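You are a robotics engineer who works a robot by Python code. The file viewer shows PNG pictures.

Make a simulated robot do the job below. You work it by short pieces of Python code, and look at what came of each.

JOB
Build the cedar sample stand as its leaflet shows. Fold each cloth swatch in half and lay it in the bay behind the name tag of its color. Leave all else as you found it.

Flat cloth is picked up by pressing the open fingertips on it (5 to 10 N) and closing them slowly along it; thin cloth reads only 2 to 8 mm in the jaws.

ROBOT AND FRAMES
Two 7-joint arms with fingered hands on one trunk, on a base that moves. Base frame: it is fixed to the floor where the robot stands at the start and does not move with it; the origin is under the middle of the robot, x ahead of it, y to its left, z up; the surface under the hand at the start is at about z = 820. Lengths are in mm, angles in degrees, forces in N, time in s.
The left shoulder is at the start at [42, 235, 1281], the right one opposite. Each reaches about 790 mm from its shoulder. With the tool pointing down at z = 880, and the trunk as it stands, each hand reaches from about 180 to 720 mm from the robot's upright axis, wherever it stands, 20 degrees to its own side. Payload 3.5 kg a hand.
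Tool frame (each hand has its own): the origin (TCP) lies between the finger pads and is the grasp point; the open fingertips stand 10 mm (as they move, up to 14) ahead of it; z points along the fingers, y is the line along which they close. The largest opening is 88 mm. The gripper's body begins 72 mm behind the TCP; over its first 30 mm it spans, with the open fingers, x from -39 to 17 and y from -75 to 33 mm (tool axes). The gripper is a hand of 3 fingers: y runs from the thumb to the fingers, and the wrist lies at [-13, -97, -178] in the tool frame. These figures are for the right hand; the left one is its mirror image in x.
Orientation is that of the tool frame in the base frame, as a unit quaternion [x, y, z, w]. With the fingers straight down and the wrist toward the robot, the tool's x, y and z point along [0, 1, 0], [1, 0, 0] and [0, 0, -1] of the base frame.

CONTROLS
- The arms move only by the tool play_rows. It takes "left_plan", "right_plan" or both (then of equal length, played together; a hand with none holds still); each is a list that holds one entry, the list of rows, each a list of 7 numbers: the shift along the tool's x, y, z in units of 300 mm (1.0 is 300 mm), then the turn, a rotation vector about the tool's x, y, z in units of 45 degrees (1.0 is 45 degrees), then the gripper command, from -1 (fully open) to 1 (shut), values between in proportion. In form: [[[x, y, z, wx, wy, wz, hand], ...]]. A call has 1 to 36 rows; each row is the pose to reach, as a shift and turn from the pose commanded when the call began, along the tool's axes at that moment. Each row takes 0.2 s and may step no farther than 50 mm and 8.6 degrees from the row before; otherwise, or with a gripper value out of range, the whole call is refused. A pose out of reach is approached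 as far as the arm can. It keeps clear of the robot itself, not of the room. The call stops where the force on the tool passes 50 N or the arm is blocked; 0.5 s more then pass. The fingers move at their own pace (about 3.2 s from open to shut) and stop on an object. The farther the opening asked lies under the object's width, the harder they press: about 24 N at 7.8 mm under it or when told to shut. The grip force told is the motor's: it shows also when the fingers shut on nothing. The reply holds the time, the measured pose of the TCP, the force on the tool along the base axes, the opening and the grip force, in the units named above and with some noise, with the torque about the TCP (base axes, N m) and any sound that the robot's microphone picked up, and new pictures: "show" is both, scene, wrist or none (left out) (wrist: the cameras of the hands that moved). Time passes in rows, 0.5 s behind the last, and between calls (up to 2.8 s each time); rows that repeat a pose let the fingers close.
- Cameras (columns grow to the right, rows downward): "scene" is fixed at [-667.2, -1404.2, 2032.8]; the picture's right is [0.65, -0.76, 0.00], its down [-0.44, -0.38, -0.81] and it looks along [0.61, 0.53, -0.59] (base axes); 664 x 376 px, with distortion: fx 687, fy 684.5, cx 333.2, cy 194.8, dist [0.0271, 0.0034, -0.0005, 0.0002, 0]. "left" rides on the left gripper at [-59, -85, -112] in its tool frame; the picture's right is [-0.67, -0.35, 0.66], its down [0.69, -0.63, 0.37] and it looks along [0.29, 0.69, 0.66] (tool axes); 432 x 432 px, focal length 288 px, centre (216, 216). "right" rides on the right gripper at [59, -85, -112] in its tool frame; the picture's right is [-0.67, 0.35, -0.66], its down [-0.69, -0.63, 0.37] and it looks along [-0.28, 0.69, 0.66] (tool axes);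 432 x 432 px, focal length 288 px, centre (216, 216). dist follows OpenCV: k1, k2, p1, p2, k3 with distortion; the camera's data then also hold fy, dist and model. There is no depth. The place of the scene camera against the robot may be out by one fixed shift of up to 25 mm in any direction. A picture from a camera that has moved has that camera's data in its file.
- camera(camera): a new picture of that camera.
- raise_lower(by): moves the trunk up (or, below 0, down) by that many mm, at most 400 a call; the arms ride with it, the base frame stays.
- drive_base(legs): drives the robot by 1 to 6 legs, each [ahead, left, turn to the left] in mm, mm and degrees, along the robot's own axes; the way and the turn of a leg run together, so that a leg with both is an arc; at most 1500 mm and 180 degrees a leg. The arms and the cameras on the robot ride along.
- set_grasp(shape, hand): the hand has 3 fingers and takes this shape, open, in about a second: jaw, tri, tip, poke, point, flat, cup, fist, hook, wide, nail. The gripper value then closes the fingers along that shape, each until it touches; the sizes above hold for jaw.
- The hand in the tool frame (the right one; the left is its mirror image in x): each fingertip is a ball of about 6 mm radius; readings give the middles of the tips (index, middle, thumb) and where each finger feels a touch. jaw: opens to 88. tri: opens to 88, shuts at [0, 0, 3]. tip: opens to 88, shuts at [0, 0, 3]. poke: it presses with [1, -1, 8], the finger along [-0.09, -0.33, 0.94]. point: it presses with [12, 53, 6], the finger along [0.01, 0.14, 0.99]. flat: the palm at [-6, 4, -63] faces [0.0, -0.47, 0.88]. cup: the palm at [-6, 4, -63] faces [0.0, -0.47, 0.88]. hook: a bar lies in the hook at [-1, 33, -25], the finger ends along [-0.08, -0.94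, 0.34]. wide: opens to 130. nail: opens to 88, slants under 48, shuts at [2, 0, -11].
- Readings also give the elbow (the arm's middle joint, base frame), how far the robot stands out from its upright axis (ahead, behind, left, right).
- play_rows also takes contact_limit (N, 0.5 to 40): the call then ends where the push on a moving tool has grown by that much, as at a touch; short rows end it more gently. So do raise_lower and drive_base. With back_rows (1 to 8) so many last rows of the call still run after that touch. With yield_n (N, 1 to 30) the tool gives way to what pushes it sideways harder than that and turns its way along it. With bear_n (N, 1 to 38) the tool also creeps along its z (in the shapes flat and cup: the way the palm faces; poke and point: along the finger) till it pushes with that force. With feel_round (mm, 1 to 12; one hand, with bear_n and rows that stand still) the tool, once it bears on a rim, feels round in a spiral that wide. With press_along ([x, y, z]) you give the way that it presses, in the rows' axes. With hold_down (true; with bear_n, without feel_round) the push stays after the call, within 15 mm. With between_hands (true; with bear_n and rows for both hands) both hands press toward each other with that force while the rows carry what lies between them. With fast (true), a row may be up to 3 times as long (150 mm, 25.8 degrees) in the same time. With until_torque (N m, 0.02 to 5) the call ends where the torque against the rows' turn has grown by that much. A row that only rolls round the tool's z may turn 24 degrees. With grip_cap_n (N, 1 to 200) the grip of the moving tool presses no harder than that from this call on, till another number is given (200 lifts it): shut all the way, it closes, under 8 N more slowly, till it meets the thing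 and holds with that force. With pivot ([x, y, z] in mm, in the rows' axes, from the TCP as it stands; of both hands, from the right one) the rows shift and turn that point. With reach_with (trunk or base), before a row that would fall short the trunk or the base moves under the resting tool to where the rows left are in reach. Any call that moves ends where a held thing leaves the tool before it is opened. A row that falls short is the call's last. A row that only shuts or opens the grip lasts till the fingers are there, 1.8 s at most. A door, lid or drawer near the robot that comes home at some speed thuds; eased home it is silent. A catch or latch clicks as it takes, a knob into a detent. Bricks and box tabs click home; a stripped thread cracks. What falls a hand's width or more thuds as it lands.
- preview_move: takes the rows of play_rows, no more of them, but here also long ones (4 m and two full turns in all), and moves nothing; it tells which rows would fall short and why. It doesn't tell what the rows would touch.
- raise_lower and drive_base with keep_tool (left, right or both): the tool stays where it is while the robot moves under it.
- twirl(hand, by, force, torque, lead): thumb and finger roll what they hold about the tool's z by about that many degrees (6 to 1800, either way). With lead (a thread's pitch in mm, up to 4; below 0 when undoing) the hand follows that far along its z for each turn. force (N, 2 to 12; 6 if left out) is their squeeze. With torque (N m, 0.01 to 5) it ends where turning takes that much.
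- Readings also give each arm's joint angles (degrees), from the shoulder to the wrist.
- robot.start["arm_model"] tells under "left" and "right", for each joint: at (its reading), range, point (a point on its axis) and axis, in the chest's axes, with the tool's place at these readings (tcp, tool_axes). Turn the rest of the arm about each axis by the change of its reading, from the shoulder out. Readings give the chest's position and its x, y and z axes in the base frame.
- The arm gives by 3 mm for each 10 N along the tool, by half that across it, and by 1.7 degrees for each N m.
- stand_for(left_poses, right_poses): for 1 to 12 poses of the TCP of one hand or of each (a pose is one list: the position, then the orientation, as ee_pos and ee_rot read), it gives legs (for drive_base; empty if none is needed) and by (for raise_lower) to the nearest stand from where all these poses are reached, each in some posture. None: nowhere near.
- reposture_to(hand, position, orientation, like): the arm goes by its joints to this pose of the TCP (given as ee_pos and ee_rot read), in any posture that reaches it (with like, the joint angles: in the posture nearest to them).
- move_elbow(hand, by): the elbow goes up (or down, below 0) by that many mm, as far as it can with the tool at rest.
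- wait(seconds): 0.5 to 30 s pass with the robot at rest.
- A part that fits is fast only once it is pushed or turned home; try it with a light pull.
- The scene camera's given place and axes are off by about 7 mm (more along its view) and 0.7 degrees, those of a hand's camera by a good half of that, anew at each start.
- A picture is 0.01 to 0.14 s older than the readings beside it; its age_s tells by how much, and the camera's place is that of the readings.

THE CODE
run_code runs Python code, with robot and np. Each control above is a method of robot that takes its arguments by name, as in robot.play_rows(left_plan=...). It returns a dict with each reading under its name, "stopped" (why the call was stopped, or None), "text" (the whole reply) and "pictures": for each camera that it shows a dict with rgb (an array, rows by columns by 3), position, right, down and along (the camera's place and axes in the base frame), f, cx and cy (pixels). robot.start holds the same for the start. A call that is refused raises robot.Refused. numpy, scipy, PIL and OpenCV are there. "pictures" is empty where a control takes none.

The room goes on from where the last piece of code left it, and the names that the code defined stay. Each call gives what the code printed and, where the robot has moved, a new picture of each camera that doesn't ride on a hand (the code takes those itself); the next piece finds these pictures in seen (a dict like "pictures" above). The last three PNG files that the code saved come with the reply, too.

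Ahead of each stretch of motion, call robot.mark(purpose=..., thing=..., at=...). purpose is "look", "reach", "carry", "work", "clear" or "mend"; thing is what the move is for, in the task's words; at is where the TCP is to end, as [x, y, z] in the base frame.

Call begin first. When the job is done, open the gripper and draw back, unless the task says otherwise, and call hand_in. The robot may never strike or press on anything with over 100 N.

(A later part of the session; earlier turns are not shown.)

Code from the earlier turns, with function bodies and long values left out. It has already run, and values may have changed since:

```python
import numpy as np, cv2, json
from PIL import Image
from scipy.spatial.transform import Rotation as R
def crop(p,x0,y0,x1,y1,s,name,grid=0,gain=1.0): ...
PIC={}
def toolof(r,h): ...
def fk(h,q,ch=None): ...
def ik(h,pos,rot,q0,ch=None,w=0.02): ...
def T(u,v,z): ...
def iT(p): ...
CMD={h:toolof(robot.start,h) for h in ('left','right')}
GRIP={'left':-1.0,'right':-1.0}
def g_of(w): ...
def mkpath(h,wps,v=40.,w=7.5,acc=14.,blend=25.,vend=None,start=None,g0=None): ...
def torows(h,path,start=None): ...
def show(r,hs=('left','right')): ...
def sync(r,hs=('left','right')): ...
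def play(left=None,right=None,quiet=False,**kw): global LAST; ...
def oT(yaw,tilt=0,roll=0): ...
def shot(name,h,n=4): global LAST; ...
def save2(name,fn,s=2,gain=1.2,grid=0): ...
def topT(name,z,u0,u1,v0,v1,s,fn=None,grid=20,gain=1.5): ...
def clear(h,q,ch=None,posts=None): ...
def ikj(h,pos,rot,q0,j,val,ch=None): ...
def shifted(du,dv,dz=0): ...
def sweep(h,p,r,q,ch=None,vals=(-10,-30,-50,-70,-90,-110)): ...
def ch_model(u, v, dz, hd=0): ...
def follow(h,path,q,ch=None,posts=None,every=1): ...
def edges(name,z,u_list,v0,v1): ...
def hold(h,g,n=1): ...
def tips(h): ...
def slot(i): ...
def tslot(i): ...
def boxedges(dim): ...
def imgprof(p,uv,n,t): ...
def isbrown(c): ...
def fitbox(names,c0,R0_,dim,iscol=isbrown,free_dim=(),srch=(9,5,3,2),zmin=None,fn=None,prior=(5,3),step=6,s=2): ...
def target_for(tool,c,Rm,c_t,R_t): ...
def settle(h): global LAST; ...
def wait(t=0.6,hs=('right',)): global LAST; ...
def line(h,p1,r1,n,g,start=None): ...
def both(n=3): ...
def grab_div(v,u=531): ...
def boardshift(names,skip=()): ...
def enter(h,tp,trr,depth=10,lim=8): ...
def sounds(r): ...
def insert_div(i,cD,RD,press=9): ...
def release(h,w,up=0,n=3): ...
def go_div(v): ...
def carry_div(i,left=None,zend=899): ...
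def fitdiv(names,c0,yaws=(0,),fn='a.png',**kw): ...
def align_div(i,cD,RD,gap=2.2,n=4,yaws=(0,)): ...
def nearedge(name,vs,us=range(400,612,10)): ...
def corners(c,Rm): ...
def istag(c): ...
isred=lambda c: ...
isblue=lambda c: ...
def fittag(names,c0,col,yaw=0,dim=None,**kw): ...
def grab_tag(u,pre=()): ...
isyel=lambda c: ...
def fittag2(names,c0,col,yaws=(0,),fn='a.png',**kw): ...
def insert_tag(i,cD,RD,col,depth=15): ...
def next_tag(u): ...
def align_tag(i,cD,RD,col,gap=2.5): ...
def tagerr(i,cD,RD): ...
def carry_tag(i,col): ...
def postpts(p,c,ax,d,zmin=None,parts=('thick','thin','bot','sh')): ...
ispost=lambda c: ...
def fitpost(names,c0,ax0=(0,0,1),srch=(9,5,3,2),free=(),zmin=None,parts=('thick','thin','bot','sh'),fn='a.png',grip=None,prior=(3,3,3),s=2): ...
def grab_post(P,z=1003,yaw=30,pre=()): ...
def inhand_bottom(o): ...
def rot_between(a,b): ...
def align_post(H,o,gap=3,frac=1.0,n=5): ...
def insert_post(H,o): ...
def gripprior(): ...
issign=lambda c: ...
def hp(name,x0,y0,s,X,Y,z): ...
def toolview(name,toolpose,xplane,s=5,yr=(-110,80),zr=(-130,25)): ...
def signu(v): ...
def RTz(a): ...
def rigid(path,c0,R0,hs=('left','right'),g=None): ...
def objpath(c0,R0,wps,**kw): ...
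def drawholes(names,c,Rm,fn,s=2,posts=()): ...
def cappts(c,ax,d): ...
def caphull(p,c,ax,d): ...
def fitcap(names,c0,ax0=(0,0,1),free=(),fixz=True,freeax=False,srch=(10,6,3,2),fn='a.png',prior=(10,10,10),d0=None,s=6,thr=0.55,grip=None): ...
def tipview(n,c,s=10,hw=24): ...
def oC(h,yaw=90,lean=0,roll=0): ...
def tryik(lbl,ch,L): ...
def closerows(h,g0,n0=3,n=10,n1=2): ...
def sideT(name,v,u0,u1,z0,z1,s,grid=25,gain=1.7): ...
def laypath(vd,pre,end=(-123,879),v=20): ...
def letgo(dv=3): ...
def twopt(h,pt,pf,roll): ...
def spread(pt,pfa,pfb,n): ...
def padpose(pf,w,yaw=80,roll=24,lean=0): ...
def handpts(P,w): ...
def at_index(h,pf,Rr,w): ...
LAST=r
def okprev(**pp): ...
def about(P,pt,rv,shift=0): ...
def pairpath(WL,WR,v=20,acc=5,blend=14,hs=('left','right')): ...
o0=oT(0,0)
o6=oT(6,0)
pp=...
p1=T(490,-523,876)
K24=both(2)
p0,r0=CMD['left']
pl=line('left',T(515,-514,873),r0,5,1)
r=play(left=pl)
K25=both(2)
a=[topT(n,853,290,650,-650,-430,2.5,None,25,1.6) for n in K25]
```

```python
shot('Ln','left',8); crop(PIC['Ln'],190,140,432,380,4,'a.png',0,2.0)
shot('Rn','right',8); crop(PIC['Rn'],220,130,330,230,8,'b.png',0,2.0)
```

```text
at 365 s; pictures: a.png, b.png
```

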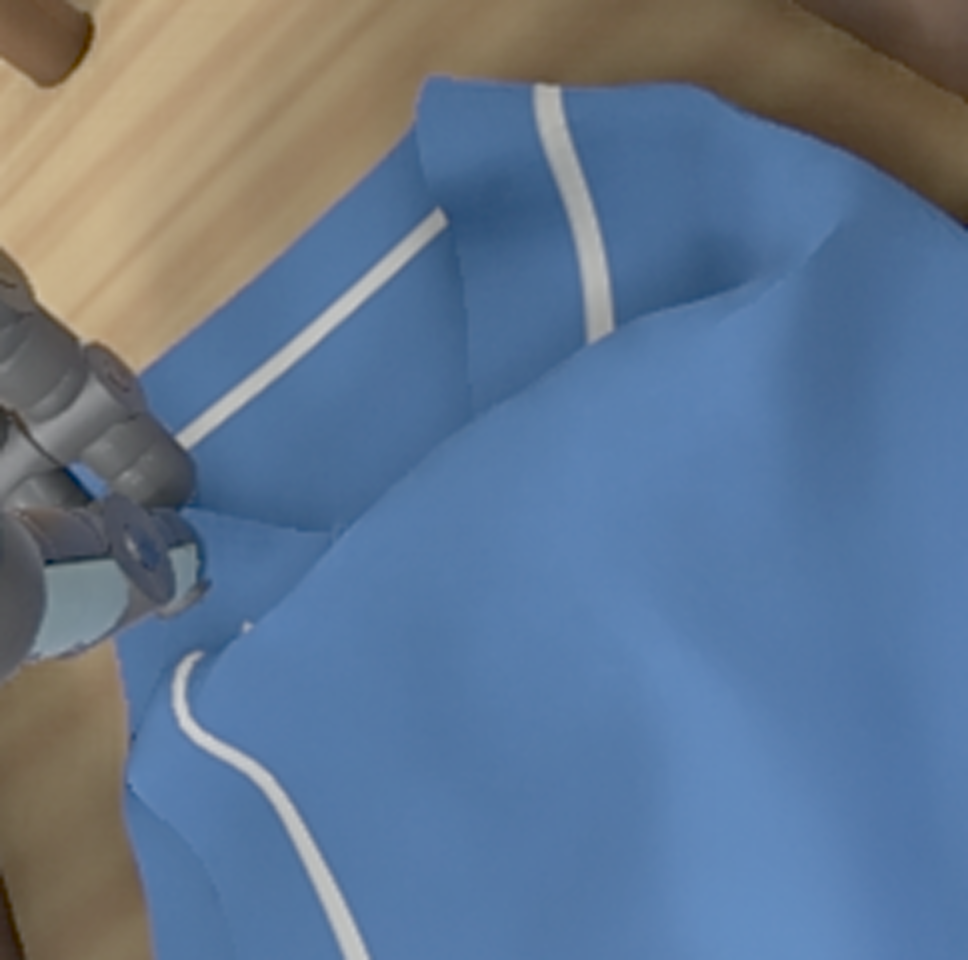

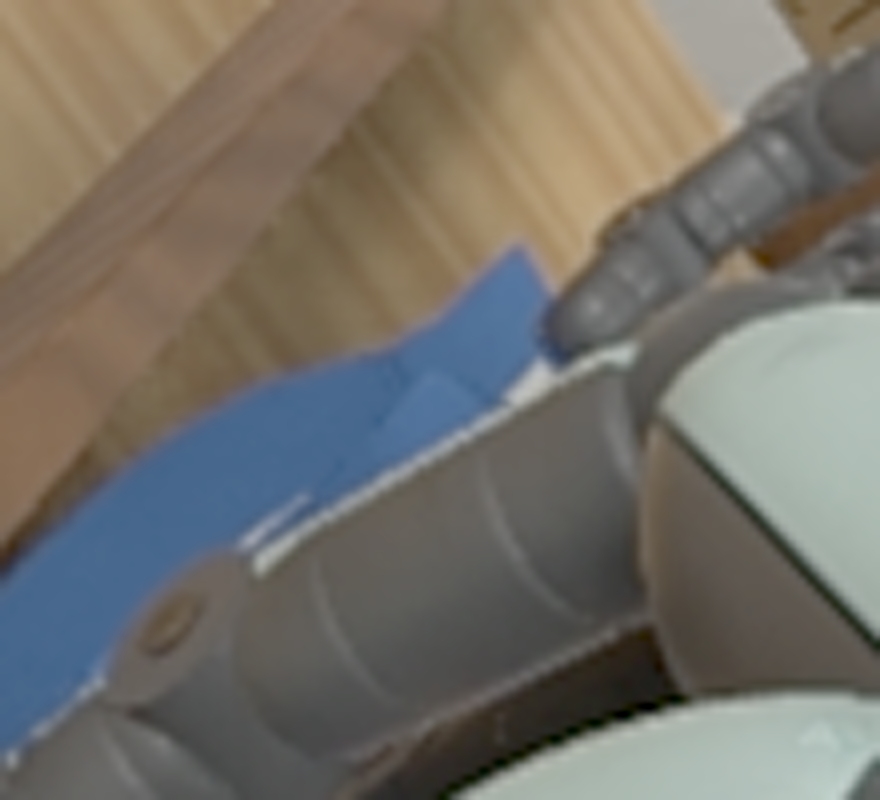

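```python
sync(LAST,['left'])
g16=g_of(16)
Rm_=R.from_rotvec(T(np.radians(-11),0,0))*oT(0,-12)
def at_mid(pf,Rr,w): return pf-Rr.apply([9.3,(w+11.5)/2-.3,3])
Gm=at_mid(T(519,-510,862),Rm_,16)
for nm,t in (('mid',[9.3,13.5,3]),('index',[-5,13.5,3]),('nail',[-1,-17,10.4])): print(nm,iT(Gm+Rm_.apply(t)))
pl=mkpath('left',[(Gm+[0,0,8],Rm_,g16),(Gm,Rm_,g16)],v=12,w=6,acc=7,blend=3)
if okprev(left=pl):
    r=play(left=pl,grip_cap_n=200)
    r=play(left=hold('left',g16,4),bear_n=3)
    p,rr=toolof(r,'left'); print([iT(p+rr.apply(t)) for t in r['left_fingertips']], r.get('left_touch'))
    K26=both(2); save2(K26[1],'a.png',gain=1.6)
    r=play(left=line('left',CMD['left'][0]+T(24,-2,0),CMD['left'][1],6,g16)); print(r['right_wrist_force'],r['right_gripper_width'])
    K27=both(2); save2(K27[1],'b.png',gain=1.6)
    a=[topT(n,853,290,650,-650,-430,2.5,None,25,1.6) for n in K27]
    Image.fromarray(np.hstack(a)).save('c.png')
```

```text
mid [ 519. -510.  862.]
index [ 519.  -524.   864.7]
nail [ 487.7 -520.3  863.1]
t 366.3 stopped: None
  left T [ 506.2 -518.   869.3] yaw -2.29 zax [-0.208 -0.191 -0.959] F [ 1.2  1.6 -0.4] Tq [-0.07  0.07 -0.18] w 19.2 gf 5.8 q [ 71.  30. -50.  81.  77. -92.  87.]
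   left joints allow a turn about the tool's z of [90.0, -80.0]
t 367.2 stopped: stopped in row 3 (left hand): the held thing left the tool; the commanded pose is now the measured one
  left T [ 506.4 -518.   868.8] yaw -2.29 zax [-0.209 -0.189 -0.959] F [-2.1  2.7 -0.6] Tq [-0.13 -0.28 -0.15] w 14.9 gf 0.0 q [ 71.  30. -50.  81.  77. -92.  87.]
   left_mean force [1.33, 1.84, -0.64]
   right_mean force [-2.08, -1.47, 0.23]
   left joints allow a turn about the tool's z of [90.0, -80.0]
   stopped in row 3 (left hand) the held thing left the tool; the commanded pose is now the measured one
[array([ 518.5, -523.6,  863.6]), array([ 519.3, -511. ,  861.5]), array([ 492.4, -518.3,  869.3])] None
t 368.7 stopped: None
  left T [ 530.2 -520.1  868.8] yaw -2.29 zax [-0.209 -0.189 -0.959] F [0.3 2.  0.4] Tq [-0.14  0.06 -0.07] w 15.1 gf 0.0 q [ 73.  27. -49.  73.  76. -90.  81.]
   left joints allow a turn about the tool's z of [80.0, -60.0]
[-2.1, -1.5, 0.3] 0.3
at 369 s; pictures: scene, a.png, b.png, c.png
```

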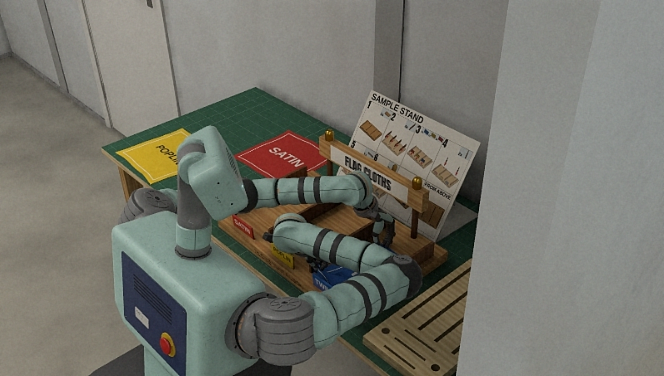

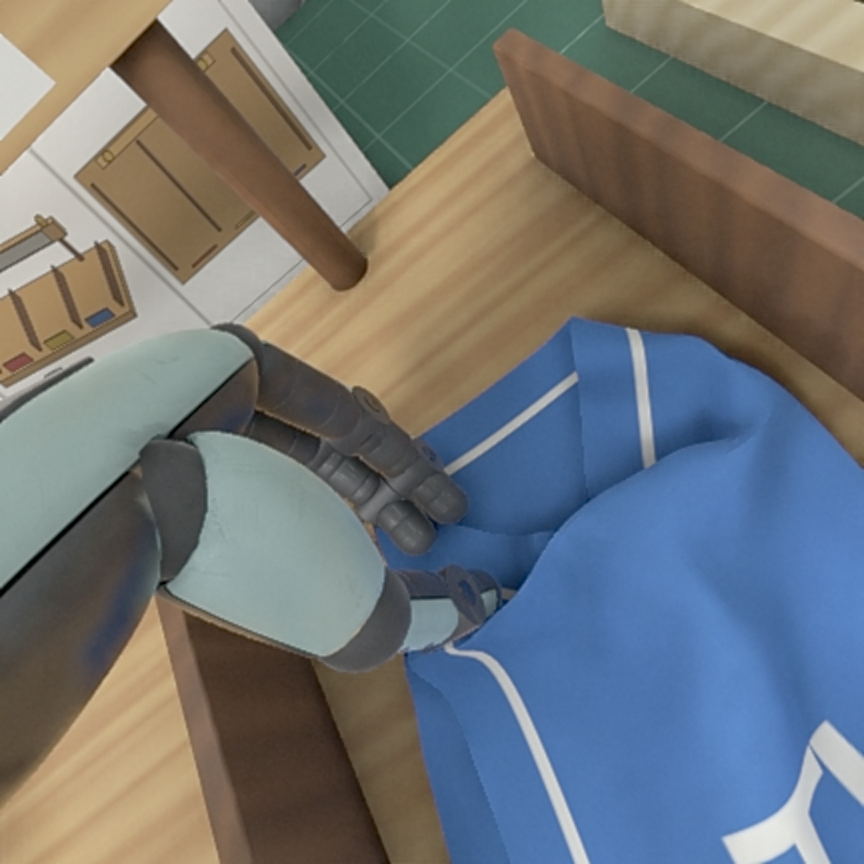

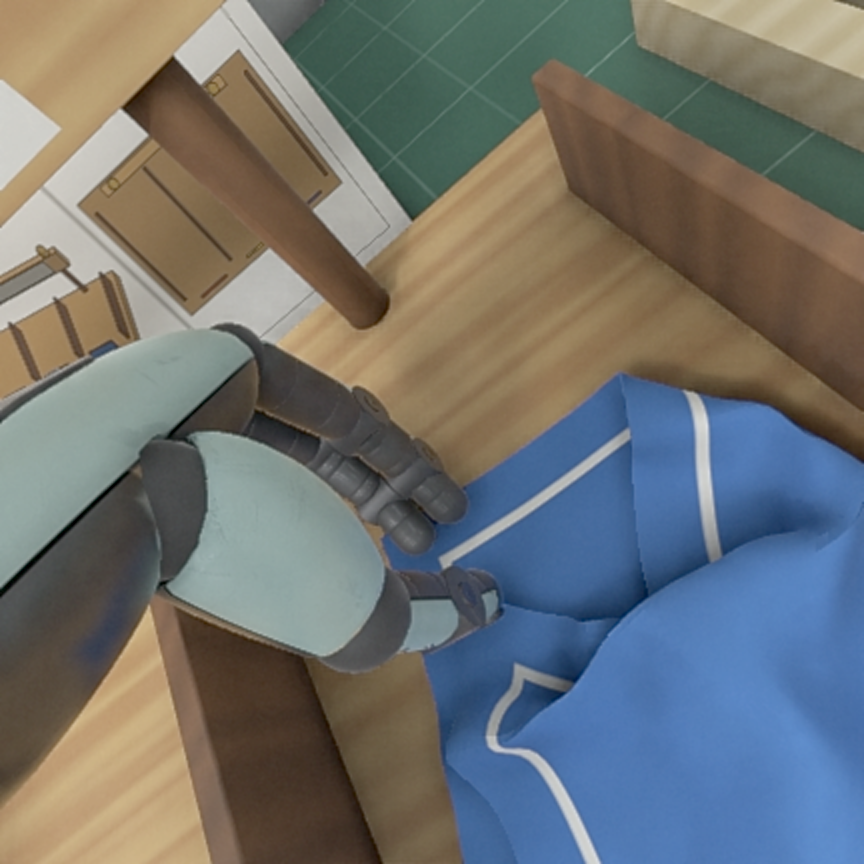

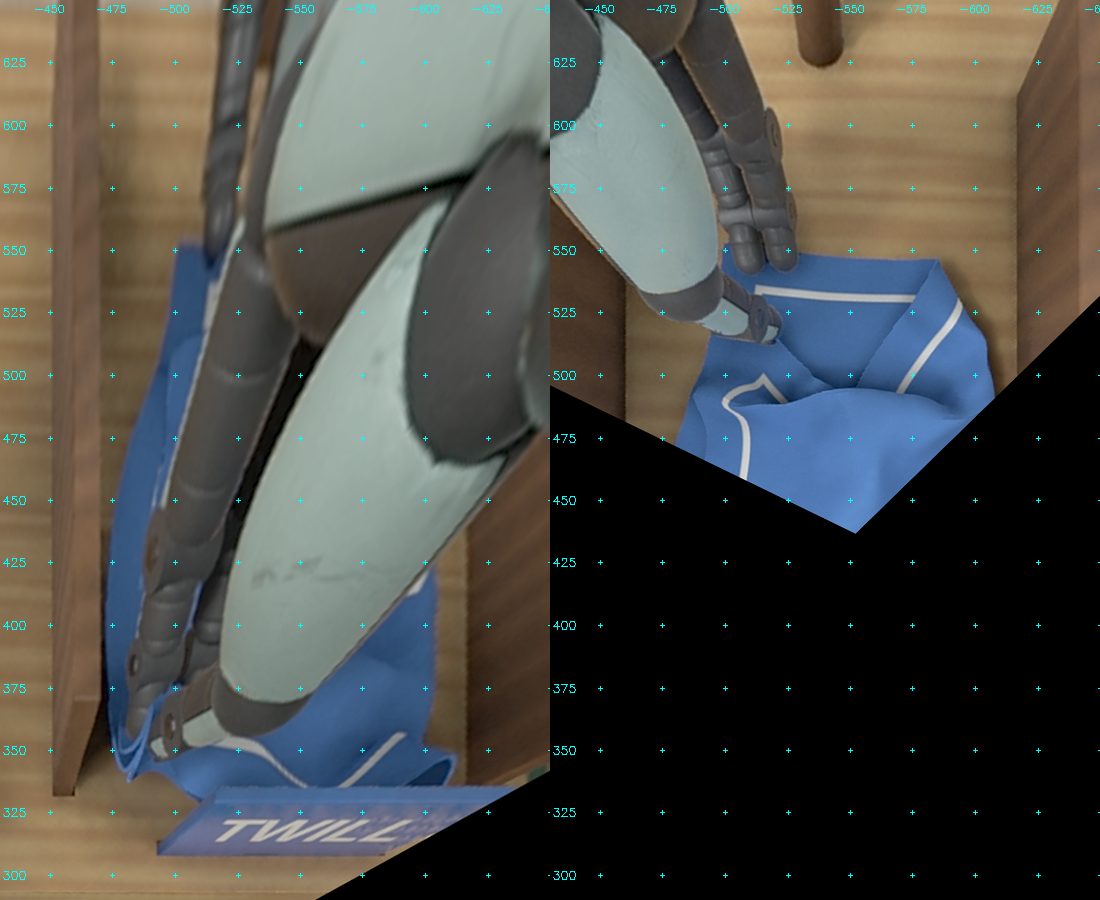

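```python
sync(LAST,['left'])
Rm_=R.from_rotvec(T(np.radians(-12),0,0))*oT(0,-18)
Gm=at_mid(T(508,-508.5,861),Rm_,15)
for nm,t in (('mid',[9.3,13,3]),('index',[-5,13,3]),('nail',[-1,-16.5,10.4])): print(nm,iT(Gm+Rm_.apply(t)))
pl=mkpath('left',[(CMD['left'][0]+T(-10,0,12),Rm_,g16),(Gm+[0,0,12],Rm_,g16),(Gm,Rm_,g16)],v=14,w=6,acc=7,blend=4)
if okprev(left=pl):
    r=play(left=pl)
    r=play(left=hold('left',g16,5),bear_n=3.5)
    p,rr=toolof(r,'left'); print([iT(p+rr.apply(t)) for t in r['left_fingertips']], r.get('left_touch'))
    K26=both(2); save2(K26[1],'a.png',gain=1.6)
    if not r['stopped'] and r['left_wrist_force'][2]>1.5:
        r=play(left=line('left',CMD['left'][0]+T(17,-1.5,0),CMD['left'][1],5,g16)); print(r['right_wrist_force'],r['right_gripper_width'])
        K27=both(2); save2(K27[1],'b.png',gain=1.6)
        a=[topT(n,853,290,650,-650,-430,2.5,None,25,1.6) for n in K27]
        Image.fromarray(np.hstack(a)).save('c.png')
```

```text
mid [ 508.  -508.5  861. ]
index [ 508.  -522.5  864. ]
nail [ 477.7 -518.1  865.2]
t 370.1 stopped: None
  left T [ 497.2 -516.4  869.1] yaw -3.84 zax [-0.308 -0.197 -0.931] F [0.7 2.9 0.4] Tq [-0.29  0.14 -0.1 ] w 15.1 gf 0.1 q [ 71.  30. -49.  78.  84. -96.  85.]
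   left joints allow a turn about the tool's z of [90.0, -70.0]
t 371.6 stopped: None
  left T [ 496.4 -516.6  867.7] yaw -3.84 zax [-0.308 -0.197 -0.931] F [0.8 1.6 1.6] Tq [-0.13  0.09 -0.05] w 16.2 gf 0.2 q [ 71.  30. -49.  78.  84. -95.  85.]
   left_mean force [1.02, 2.01, 1.01]
   right_mean force [-2.09, -1.79, -0.25]
   left joints allow a turn about the tool's z of [90.0, -70.0]
[array([ 507.8, -522.5,  861.4]), array([ 507.2, -508.8,  859.5]), array([ 481.6, -516.4,  869.9])] None
t 373.1 stopped: None
  left T [ 513.1 -518.2  868. ] yaw -3.81 zax [-0.308 -0.194 -0.931] F [-2.1  2.1  2.1] Tq [-0.08 -0.29 -0.04] w 16.2 gf 0.1 q [ 73.  27. -49.  72.  84. -94.  81.]
   left joints allow a turn about the tool's z of [80.0, -60.0]
[-1.6, -1.8, -0.4] 0.3
at 373 s; pictures: scene, a.png, b.png, c.png
```

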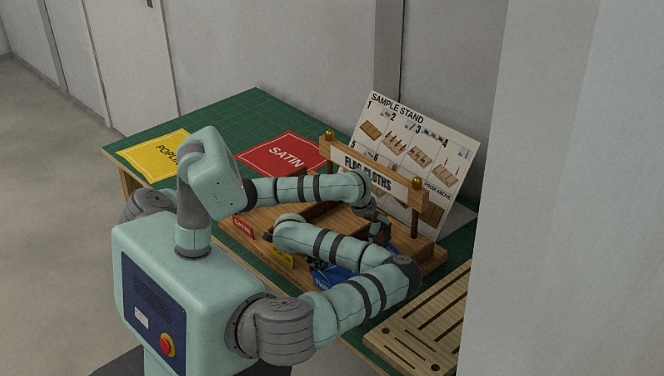

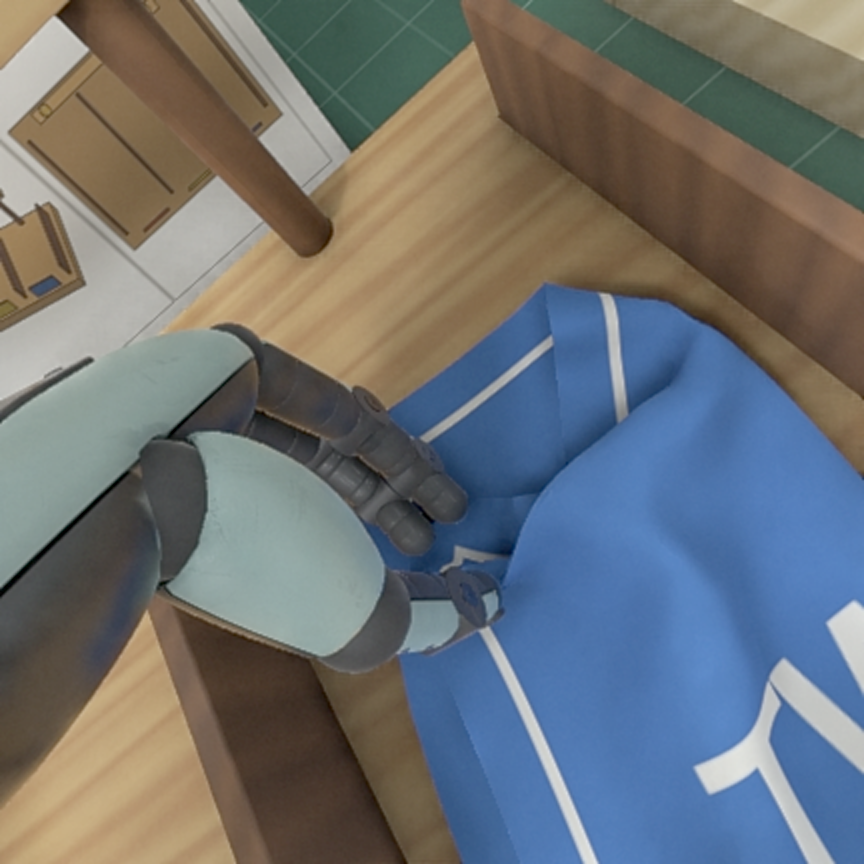

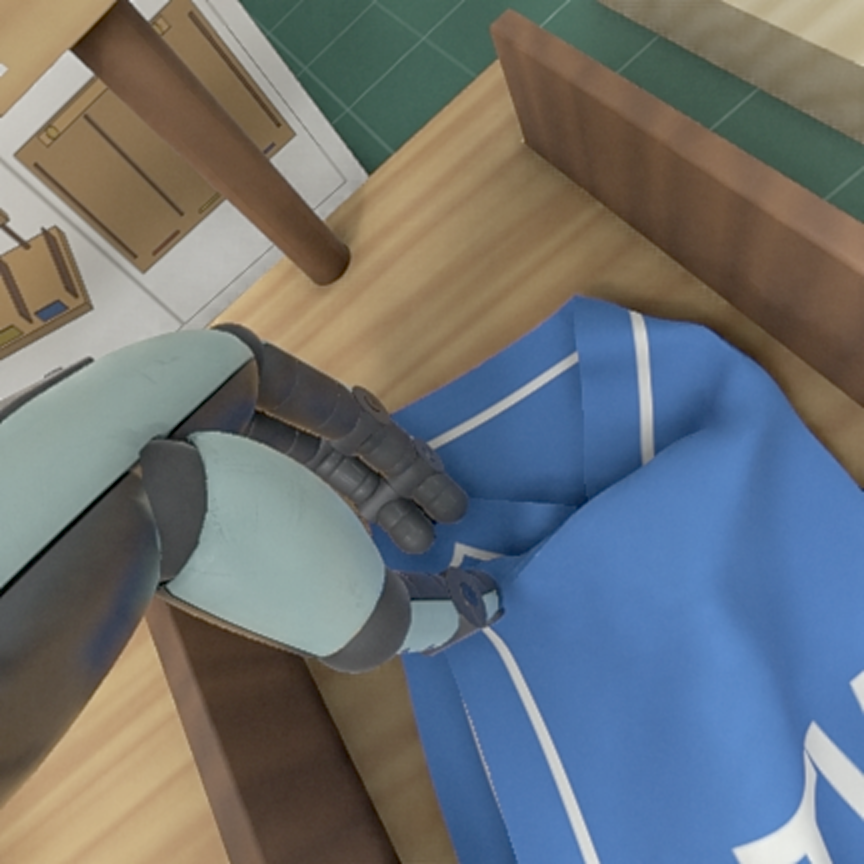

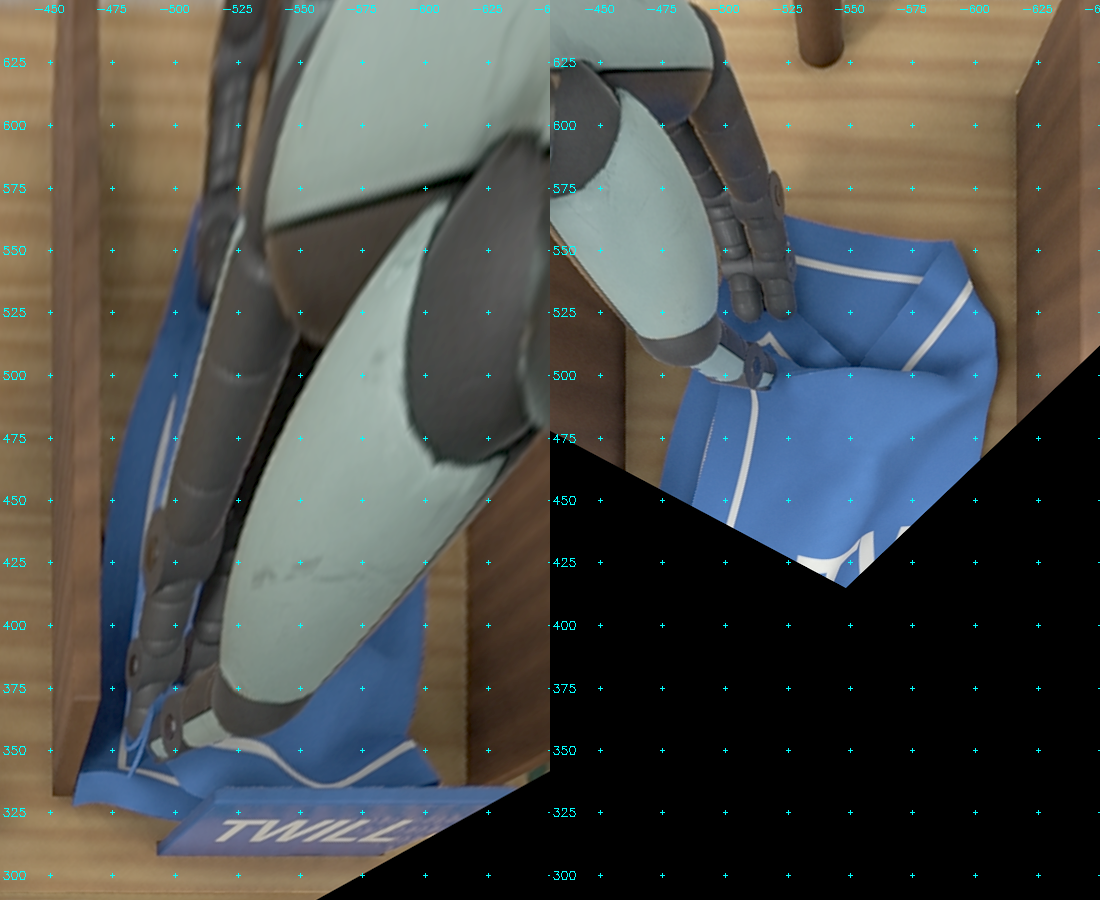

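```python
sync(LAST,['left'])
g36=g_of(36); Rq=oT(0,-4)
Gq=T(490,-519,865.5)
pl=mkpath('left',[(CMD['left'][0]+T(-4,0,14),CMD['left'][1],g_of(24)),(Gq+[0,0,16],Rq,g36),(Gq,Rq,g36)],v=12,w=6,acc=7,blend=4)
if okprev(left=pl):
    r=play(left=pl)
    K28=both(2); save2(K28[1],'a.png',gain=1.6)
    if not r['stopped']:
        r=play(left=hold('left',1,2),grip_cap_n=14); tips('left')
        K29=both(2); save2(K29[1],'b.png',gain=1.6)
```

```text
t 375.0 stopped: None
  left T [ 489.9 -519.   865.3] yaw -0.15 zax [-0.072 -0.005 -0.997] F [1.  1.8 1.4] Tq [-0.1  0.1 -0.2] w 34.0 gf 0.2 q [  72.   29.  -57.   89.   69. -102.   98.]
   left joints allow a turn about the tool's z of [120.0, -60.0]
t 377.4 stopped: None
  left T [ 490.3 -519.5  864.9] yaw -0.15 zax [-0.072 -0.005 -0.997] F [-0.2  1.4  1.4] Tq [-0.09  0.03 -0.18] w 0.0 gf 14.0 q [  72.   29.  -57.   89.   69. -102.   98.]
   left_mean force [0.5, 1.49, 1.3]
   right_mean force [-1.82, -1.08, -0.04]
   left joints allow a turn about the tool's z of [120.0, -60.0]
left tips [[-4.6, 4.3, 3.7], [8.0, 2.4, 4.3], [1.1, -5.8, 4.0]] []
at 378 s; pictures: scene, a.png, b.png
```

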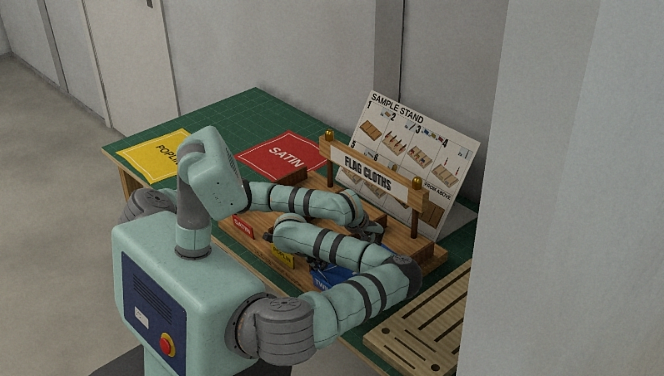

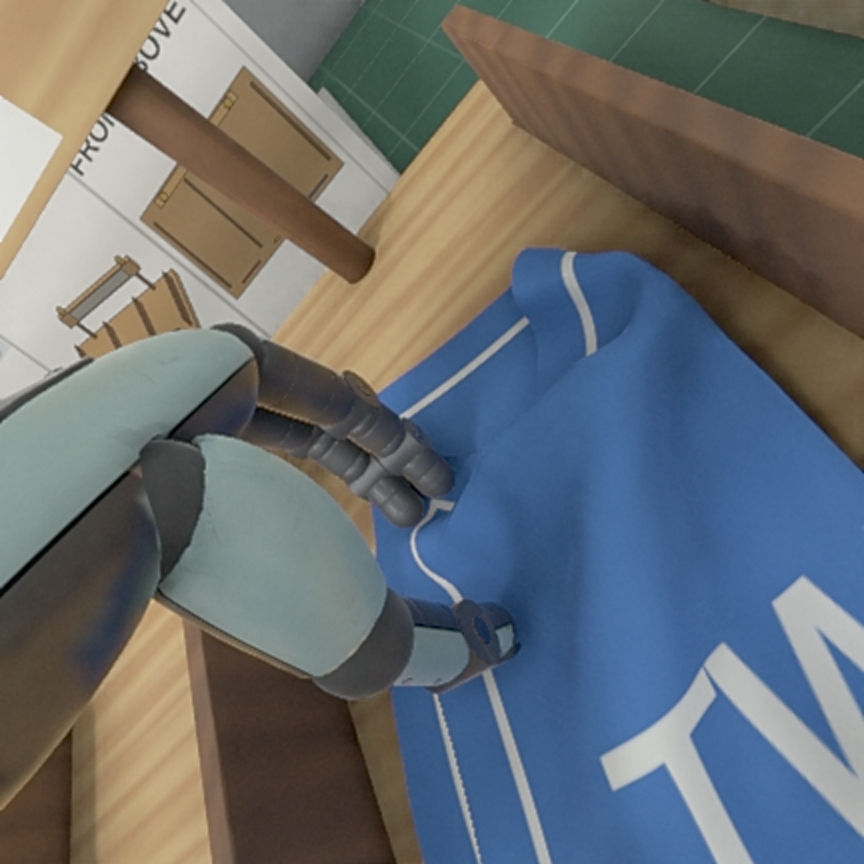

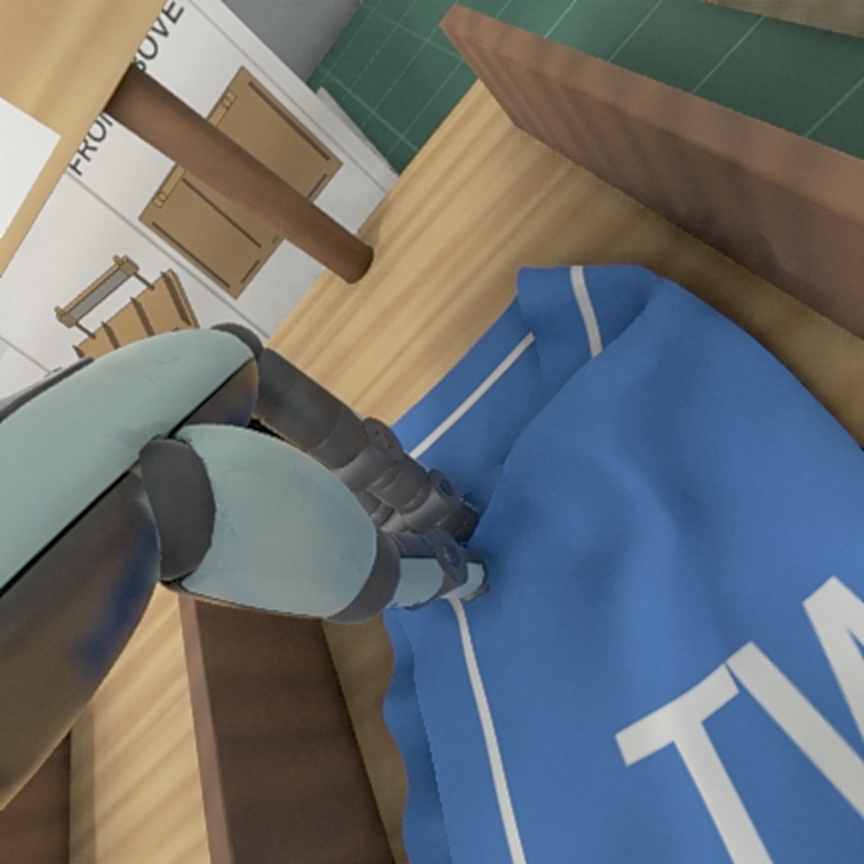

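```python
sync(LAST)
pp=pairpath([(T(490,-519,885),oT(0,-2)),(T(490,-530,955),o0)],[(T(334,-484,895),o6),(T(337,-520,955),oT(12,0))],v=16,acc=5,blend=8)
if okprev(**pp):
    r=play(**pp)
    K30=both(2); save2(K30[0],'a.png',gain=1.5); save2(K30[1],'b.png',gain=1.5)
```

```text
right right hand would fall short: row 8 (row 8: the arm would meet the other arm; short by 6.0 mm and 1.0 degrees; the last pose is in reach with the trunk moved by -50.0 mm; with reach_with the robot looks for a place from which the rows are in reach)
right fingertips at the last pose, as now bent (base frame): [[289.0, -546.0, 952.0], [288.0, -561.0, 952.0], [282.0, -552.0, 955.0]]
at 378 s; pictures: scene
```

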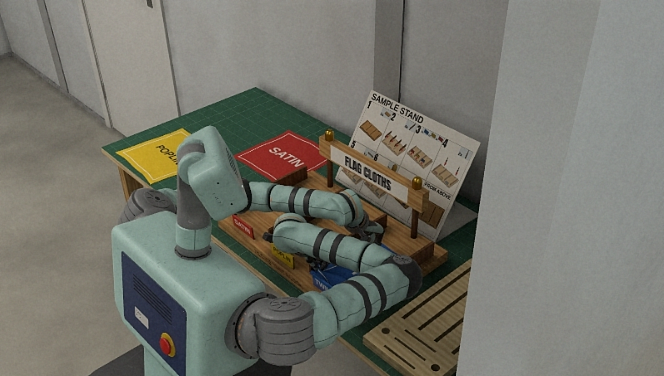

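```python
def okboth(pp):
    n=max(len(p) for p in pp.values())
    t=robot.preview_move(**{h+'_plan':[torows(h,p+[p[-1]]*(n-len(p)))] for h,p in pp.items()})['text']
    if 'fall short' in t: print(t); return False
    return True
if okboth(pp):
    r=play(**pp)
    K30=both(2); save2(K30[0],'a.png',gain=1.5); save2(K30[1],'b.png',gain=1.5)
```

```text
t 379.5 stopped: None
  left T [ 489.5 -530.1  955.3] yaw 0.18 zax [ 0.001  0.001 -1.   ] F [-1.   2.4 -0.9] Tq [-0.25 -0.26 -0.35] w 0.0 gf 13.9 q [  80.   30.  -54.   94.   78. -113.  105.]
  right T [ 337.  -520.1  955. ] yaw 11.77 zax [ 0.001  0.004 -1.   ] F [ 0.3  0.1 -1.2] Tq [-0.05  0.08 -0.08] w 0.3 gf 23.9 q [  92.   34.  -70.  122.   89. -116.  131.]
   left joints allow a turn about the tool's z of [130.0, -50.0]
   right joints allow a turn about the tool's z of [50.0, -80.0]
at 380 s; pictures: scene, a.png, b.png
```

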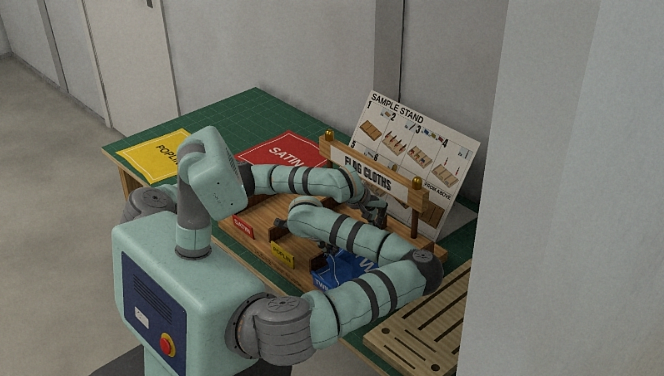

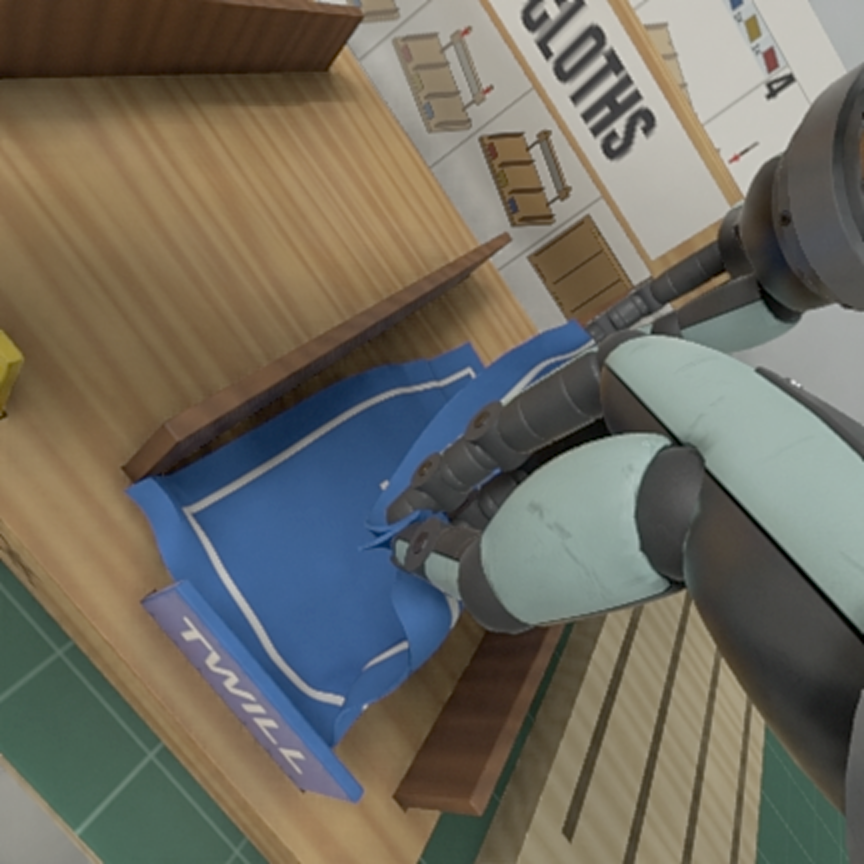

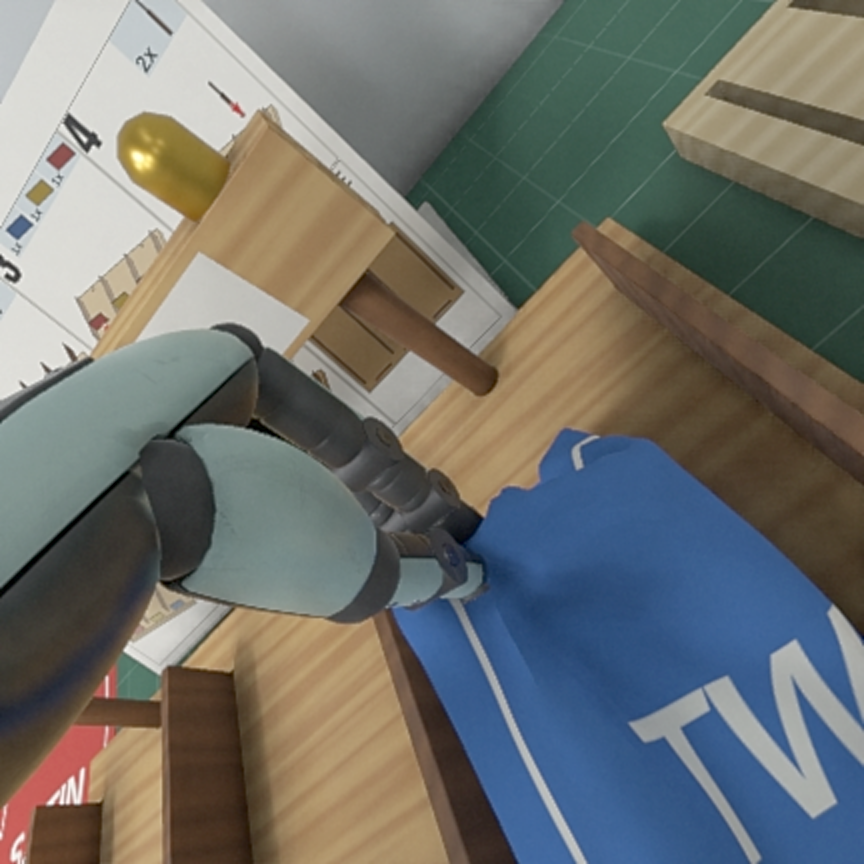

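```python
sync(LAST)
qr=np.array(LAST['right_joint angles']); ql=np.array(LAST['left_joint angles'])
for ub,vb in ((-115,-10),(-115,20)):
    ch=ch_model(ub,vb,-130); print(ub,vb)
    for v,z in ((-165,1155),(-150,1100),(-20,1020),(100,900),(190,835)):
        q,e=ik('right',T(297,v,z),oT(15,0),qr,ch,w=0.05); pts=fk('right',q,ch)[2]
        q2,e2=ik('left',T(450,v,z),oT(0,0),ql,ch,w=0.05); pt2=fk('left',q2,ch)[2]
        print(v,z,' R',np.round(q),round(e,1),round(np.linalg.norm(pts[5]-pts[1])),' L',np.round(q2),round(e2,1),round(np.linalg.norm(pt2[5]-pt2[1])))
pp=pairpath([(T(488,-545,1030),o0),(T(480,-560,1160),o0)],[(T(336,-540,1030),oT(15,0)),(T(327,-560,1160),oT(15,0))],v=26,acc=6,blend=15)
print(okboth(pp))
```

```text
-115 -10
-165 1155  R [  95.   74.  -40.  128.  127. -115.  101.] 0.1 309  L [ 118.    1.  -46.   41.   87. -117.   97.] 0.2 570
-150 1100  R [  89.   72.  -43.  134.  117. -111.  104.] 0.1 282  L [ 108.    5.  -50.   56.   86. -119.  104.] 0.1 546
-20 1020  R [  95.   44.  -63.  128.  100. -115.  125.] 0.0 308  L [  89.   27.  -53.   90.   87. -120.  110.] 0.0 456
100 900  R [  88.   18.  -76.  107.   78. -111.  127.] 0.0 394  L [  67.   43.  -53.  103.   70. -102.   97.] 0.0 411
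190 835  R [ 88.  -1. -82.  82.  68. -98. 121.] 0.1 481  L [ 56.  54. -53. 103.  61. -83.  85.] 0.1 411
-115 20
-165 1155  R [  89.   80.  -35.  128.  128. -113.   94.] 0.1 307  L [ 127.   -9.  -47.   19.   84. -105.   85.] 1.1 588
-150 1100  R [  84.   78.  -39.  135.  117. -107.   97.] 0.1 279  L [ 112.   -2.  -49.   44.   82. -113.   99.] 0.2 566
-20 1020  R [  92.   50.  -61.  132.  100. -114.  122.] 0.0 292  L [  91.   22.  -53.   85.   85. -120.  110.] 0.0 472
100 900  R [  87.   23.  -76.  113.   78. -111.  128.] 0.0 372  L [  69.   38.  -54.  100.   70. -104.  100.] 0.0 420
190 835  R [  86.    5.  -82.   90.   67. -100.  123.] 0.1 456  L [ 58.  50. -54. 102.  60. -87.  88.] 0.1 414
True
at 380 s; pictures: scene
```

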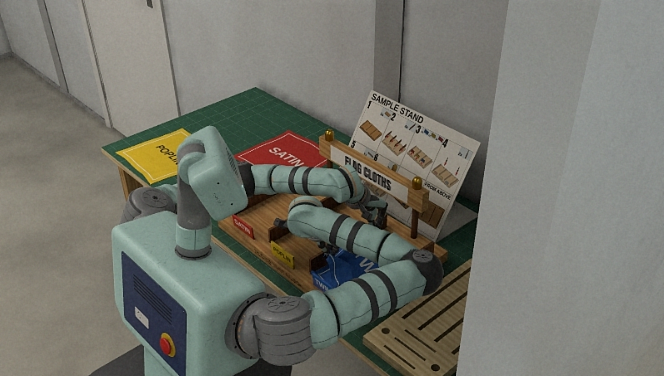

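```python
robot.mark(purpose='mend',thing='blue swatch',at=T(297,190,835).tolist())
pp=pairpath([(T(488,-550,1020),o0),(T(482,-630,1160),o0)],[(T(336,-547,1020),oT(15,0)),(T(328,-630,1160),oT(15,0))],v=26,acc=6,blend=25)
if okboth(pp):
    r=play(**pp)
    K31=both(1); save2(K31[0],'a.png',gain=1.5); save2(K31[1],'b.png',gain=1.5); shot('S14','scene',1); crop(PIC['S14'],300,110,480,290,5,'c.png',0,1.6)
```

```text
t 383.2 stopped: None
  left T [ 482.2 -629.4 1159.4] yaw 0.18 zax [ 0.001  0.004 -1.   ] F [ 0.   1.6 -0.4] Tq [-0.18 -0.08 -0.25] w 0.0 gf 13.9 q [ 111.   17.  -49.   66.   99. -127.  107.]
  right T [ 328.  -629.3 1160.8] yaw 15.10 zax [ 0.  0. -1.] F [-2.5 -1.  -0.8] Tq [ 0.17 -0.13 -0.02] w 0.0 gf 24.3 q [ 109.   61.  -51.  123.  127. -118.  113.]
   left joints allow a turn about the tool's z of [90.0, -40.0]
   right joints allow a turn about the tool's z of [60.0, -70.0]
at 385 s; pictures: scene, a.png, b.png, c.png
```

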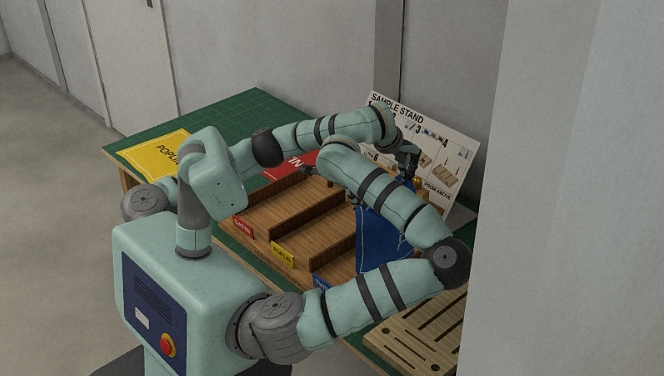

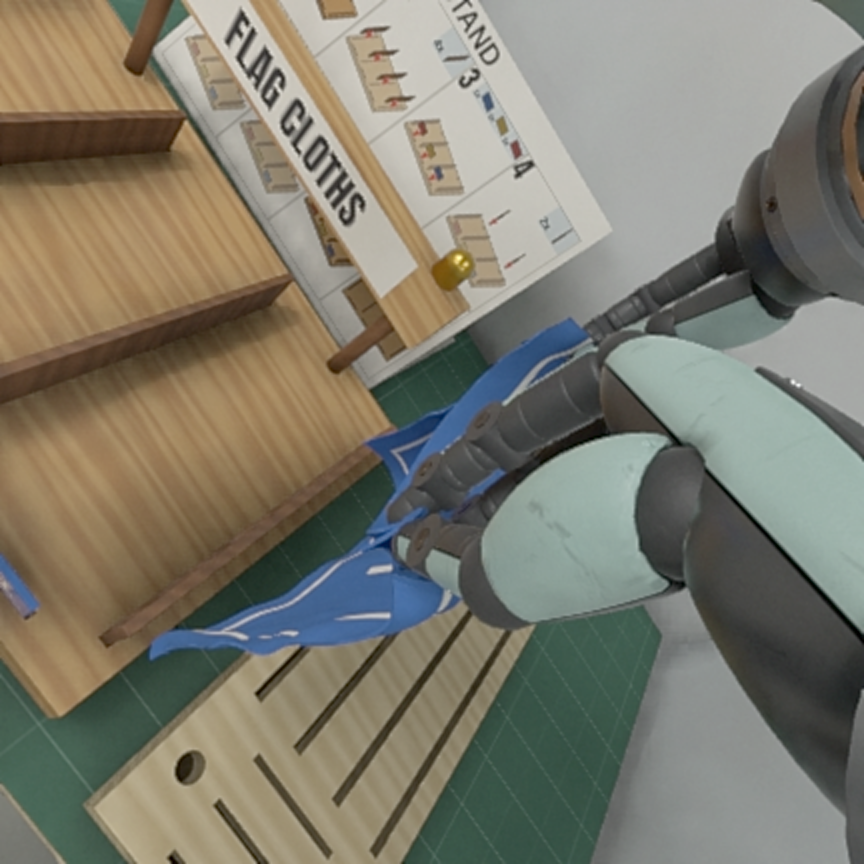

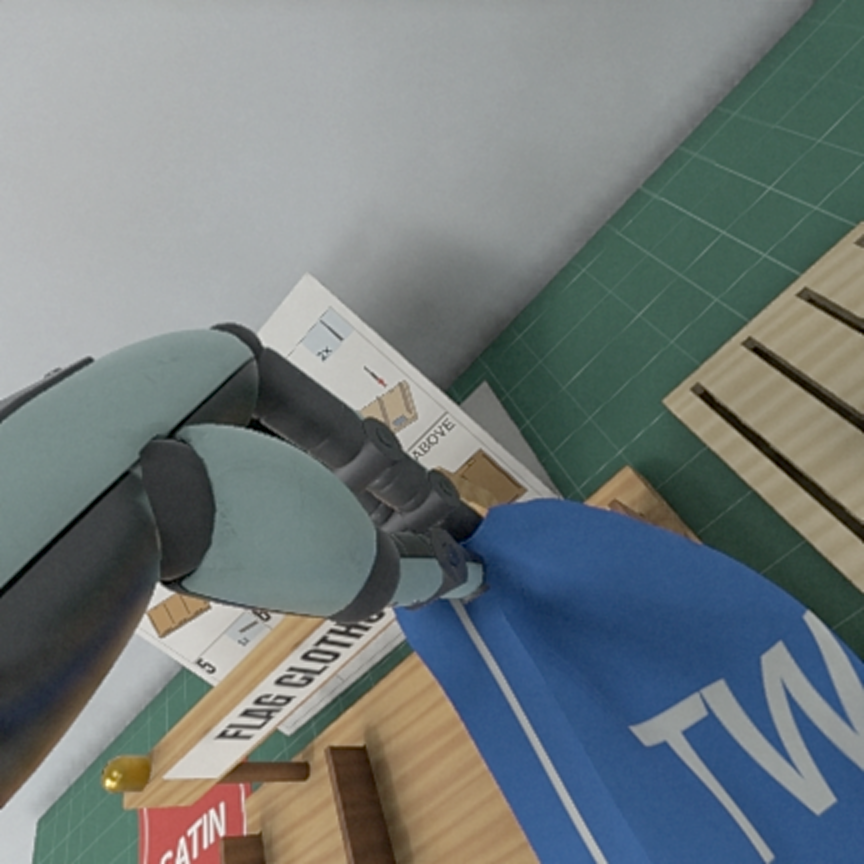

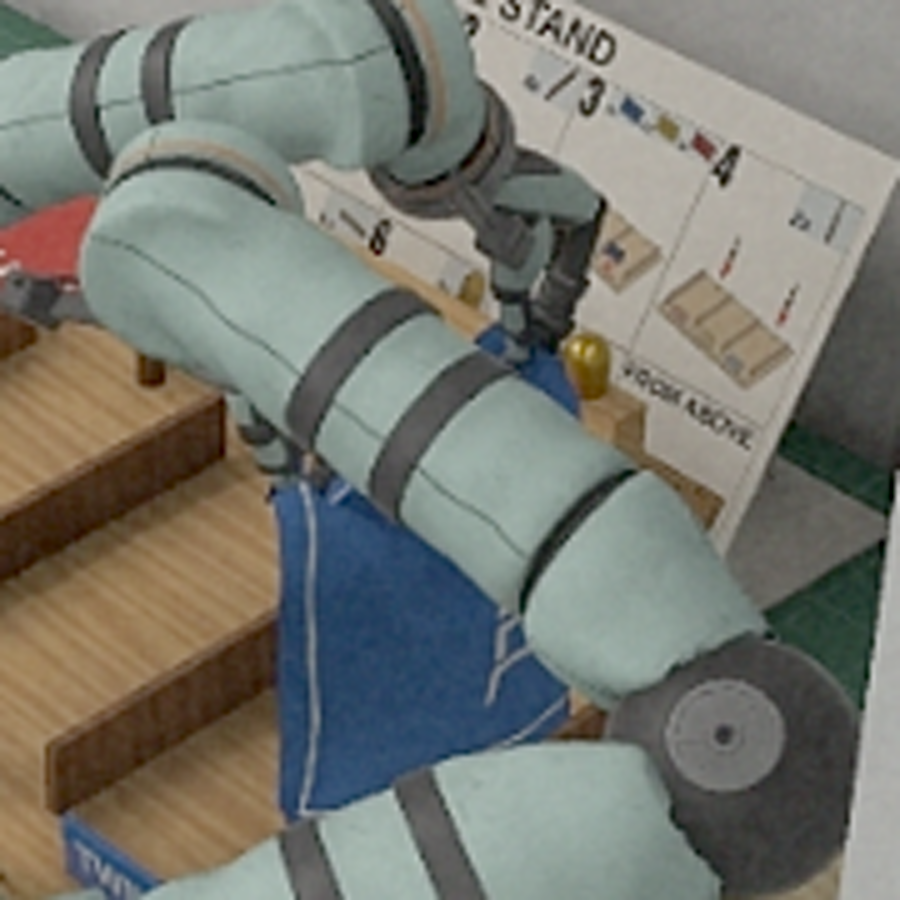

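```python
shot('S15','scene',4); save2('S15','s15.png',2,1.2)
a=topT('S15',821,200,950,-950,560,0.7,'top15.png',grid=50,gain=1.3)
show(LAST); print(LAST['robot x, y, heading'],LAST['chest position'],LAST['trunk travel left (down, up)'],LAST['stands out'])
print(GRIP, {h:iT(CMD[h][0]) for h in CMD})
```

```text
t 383.2 stopped: None
  left T [ 482.2 -629.4 1159.4] yaw 0.18 zax [ 0.001  0.004 -1.   ] F [ 0.   1.6 -0.4] Tq [-0.18 -0.08 -0.25] w 0.0 gf 13.9 q [ 111.   17.  -49.   66.   99. -127.  107.]
  right T [ 328.  -629.3 1160.8] yaw 15.10 zax [ 0.  0. -1.] F [-2.5 -1.  -0.8] Tq [ 0.17 -0.13 -0.02] w 0.0 gf 24.3 q [ 109.   61.  -51.  123.  127. -118.  113.]
   left joints allow a turn about the tool's z of [90.0, -40.0]
   right joints allow a turn about the tool's z of [60.0, -70.0]
[-142.1, -538.1, -5.8] [-119.2, -542.1, 1128.1] [-206.0, 248.0] [610.0, 260.0, 300.0, 460.0]
{'left': 1, 'right': 1.0} {'left': array([ 482., -630., 1160.]), 'right': array([ 328., -630., 1160.])}
at 385 s; pictures: s15.png, top15.png
```

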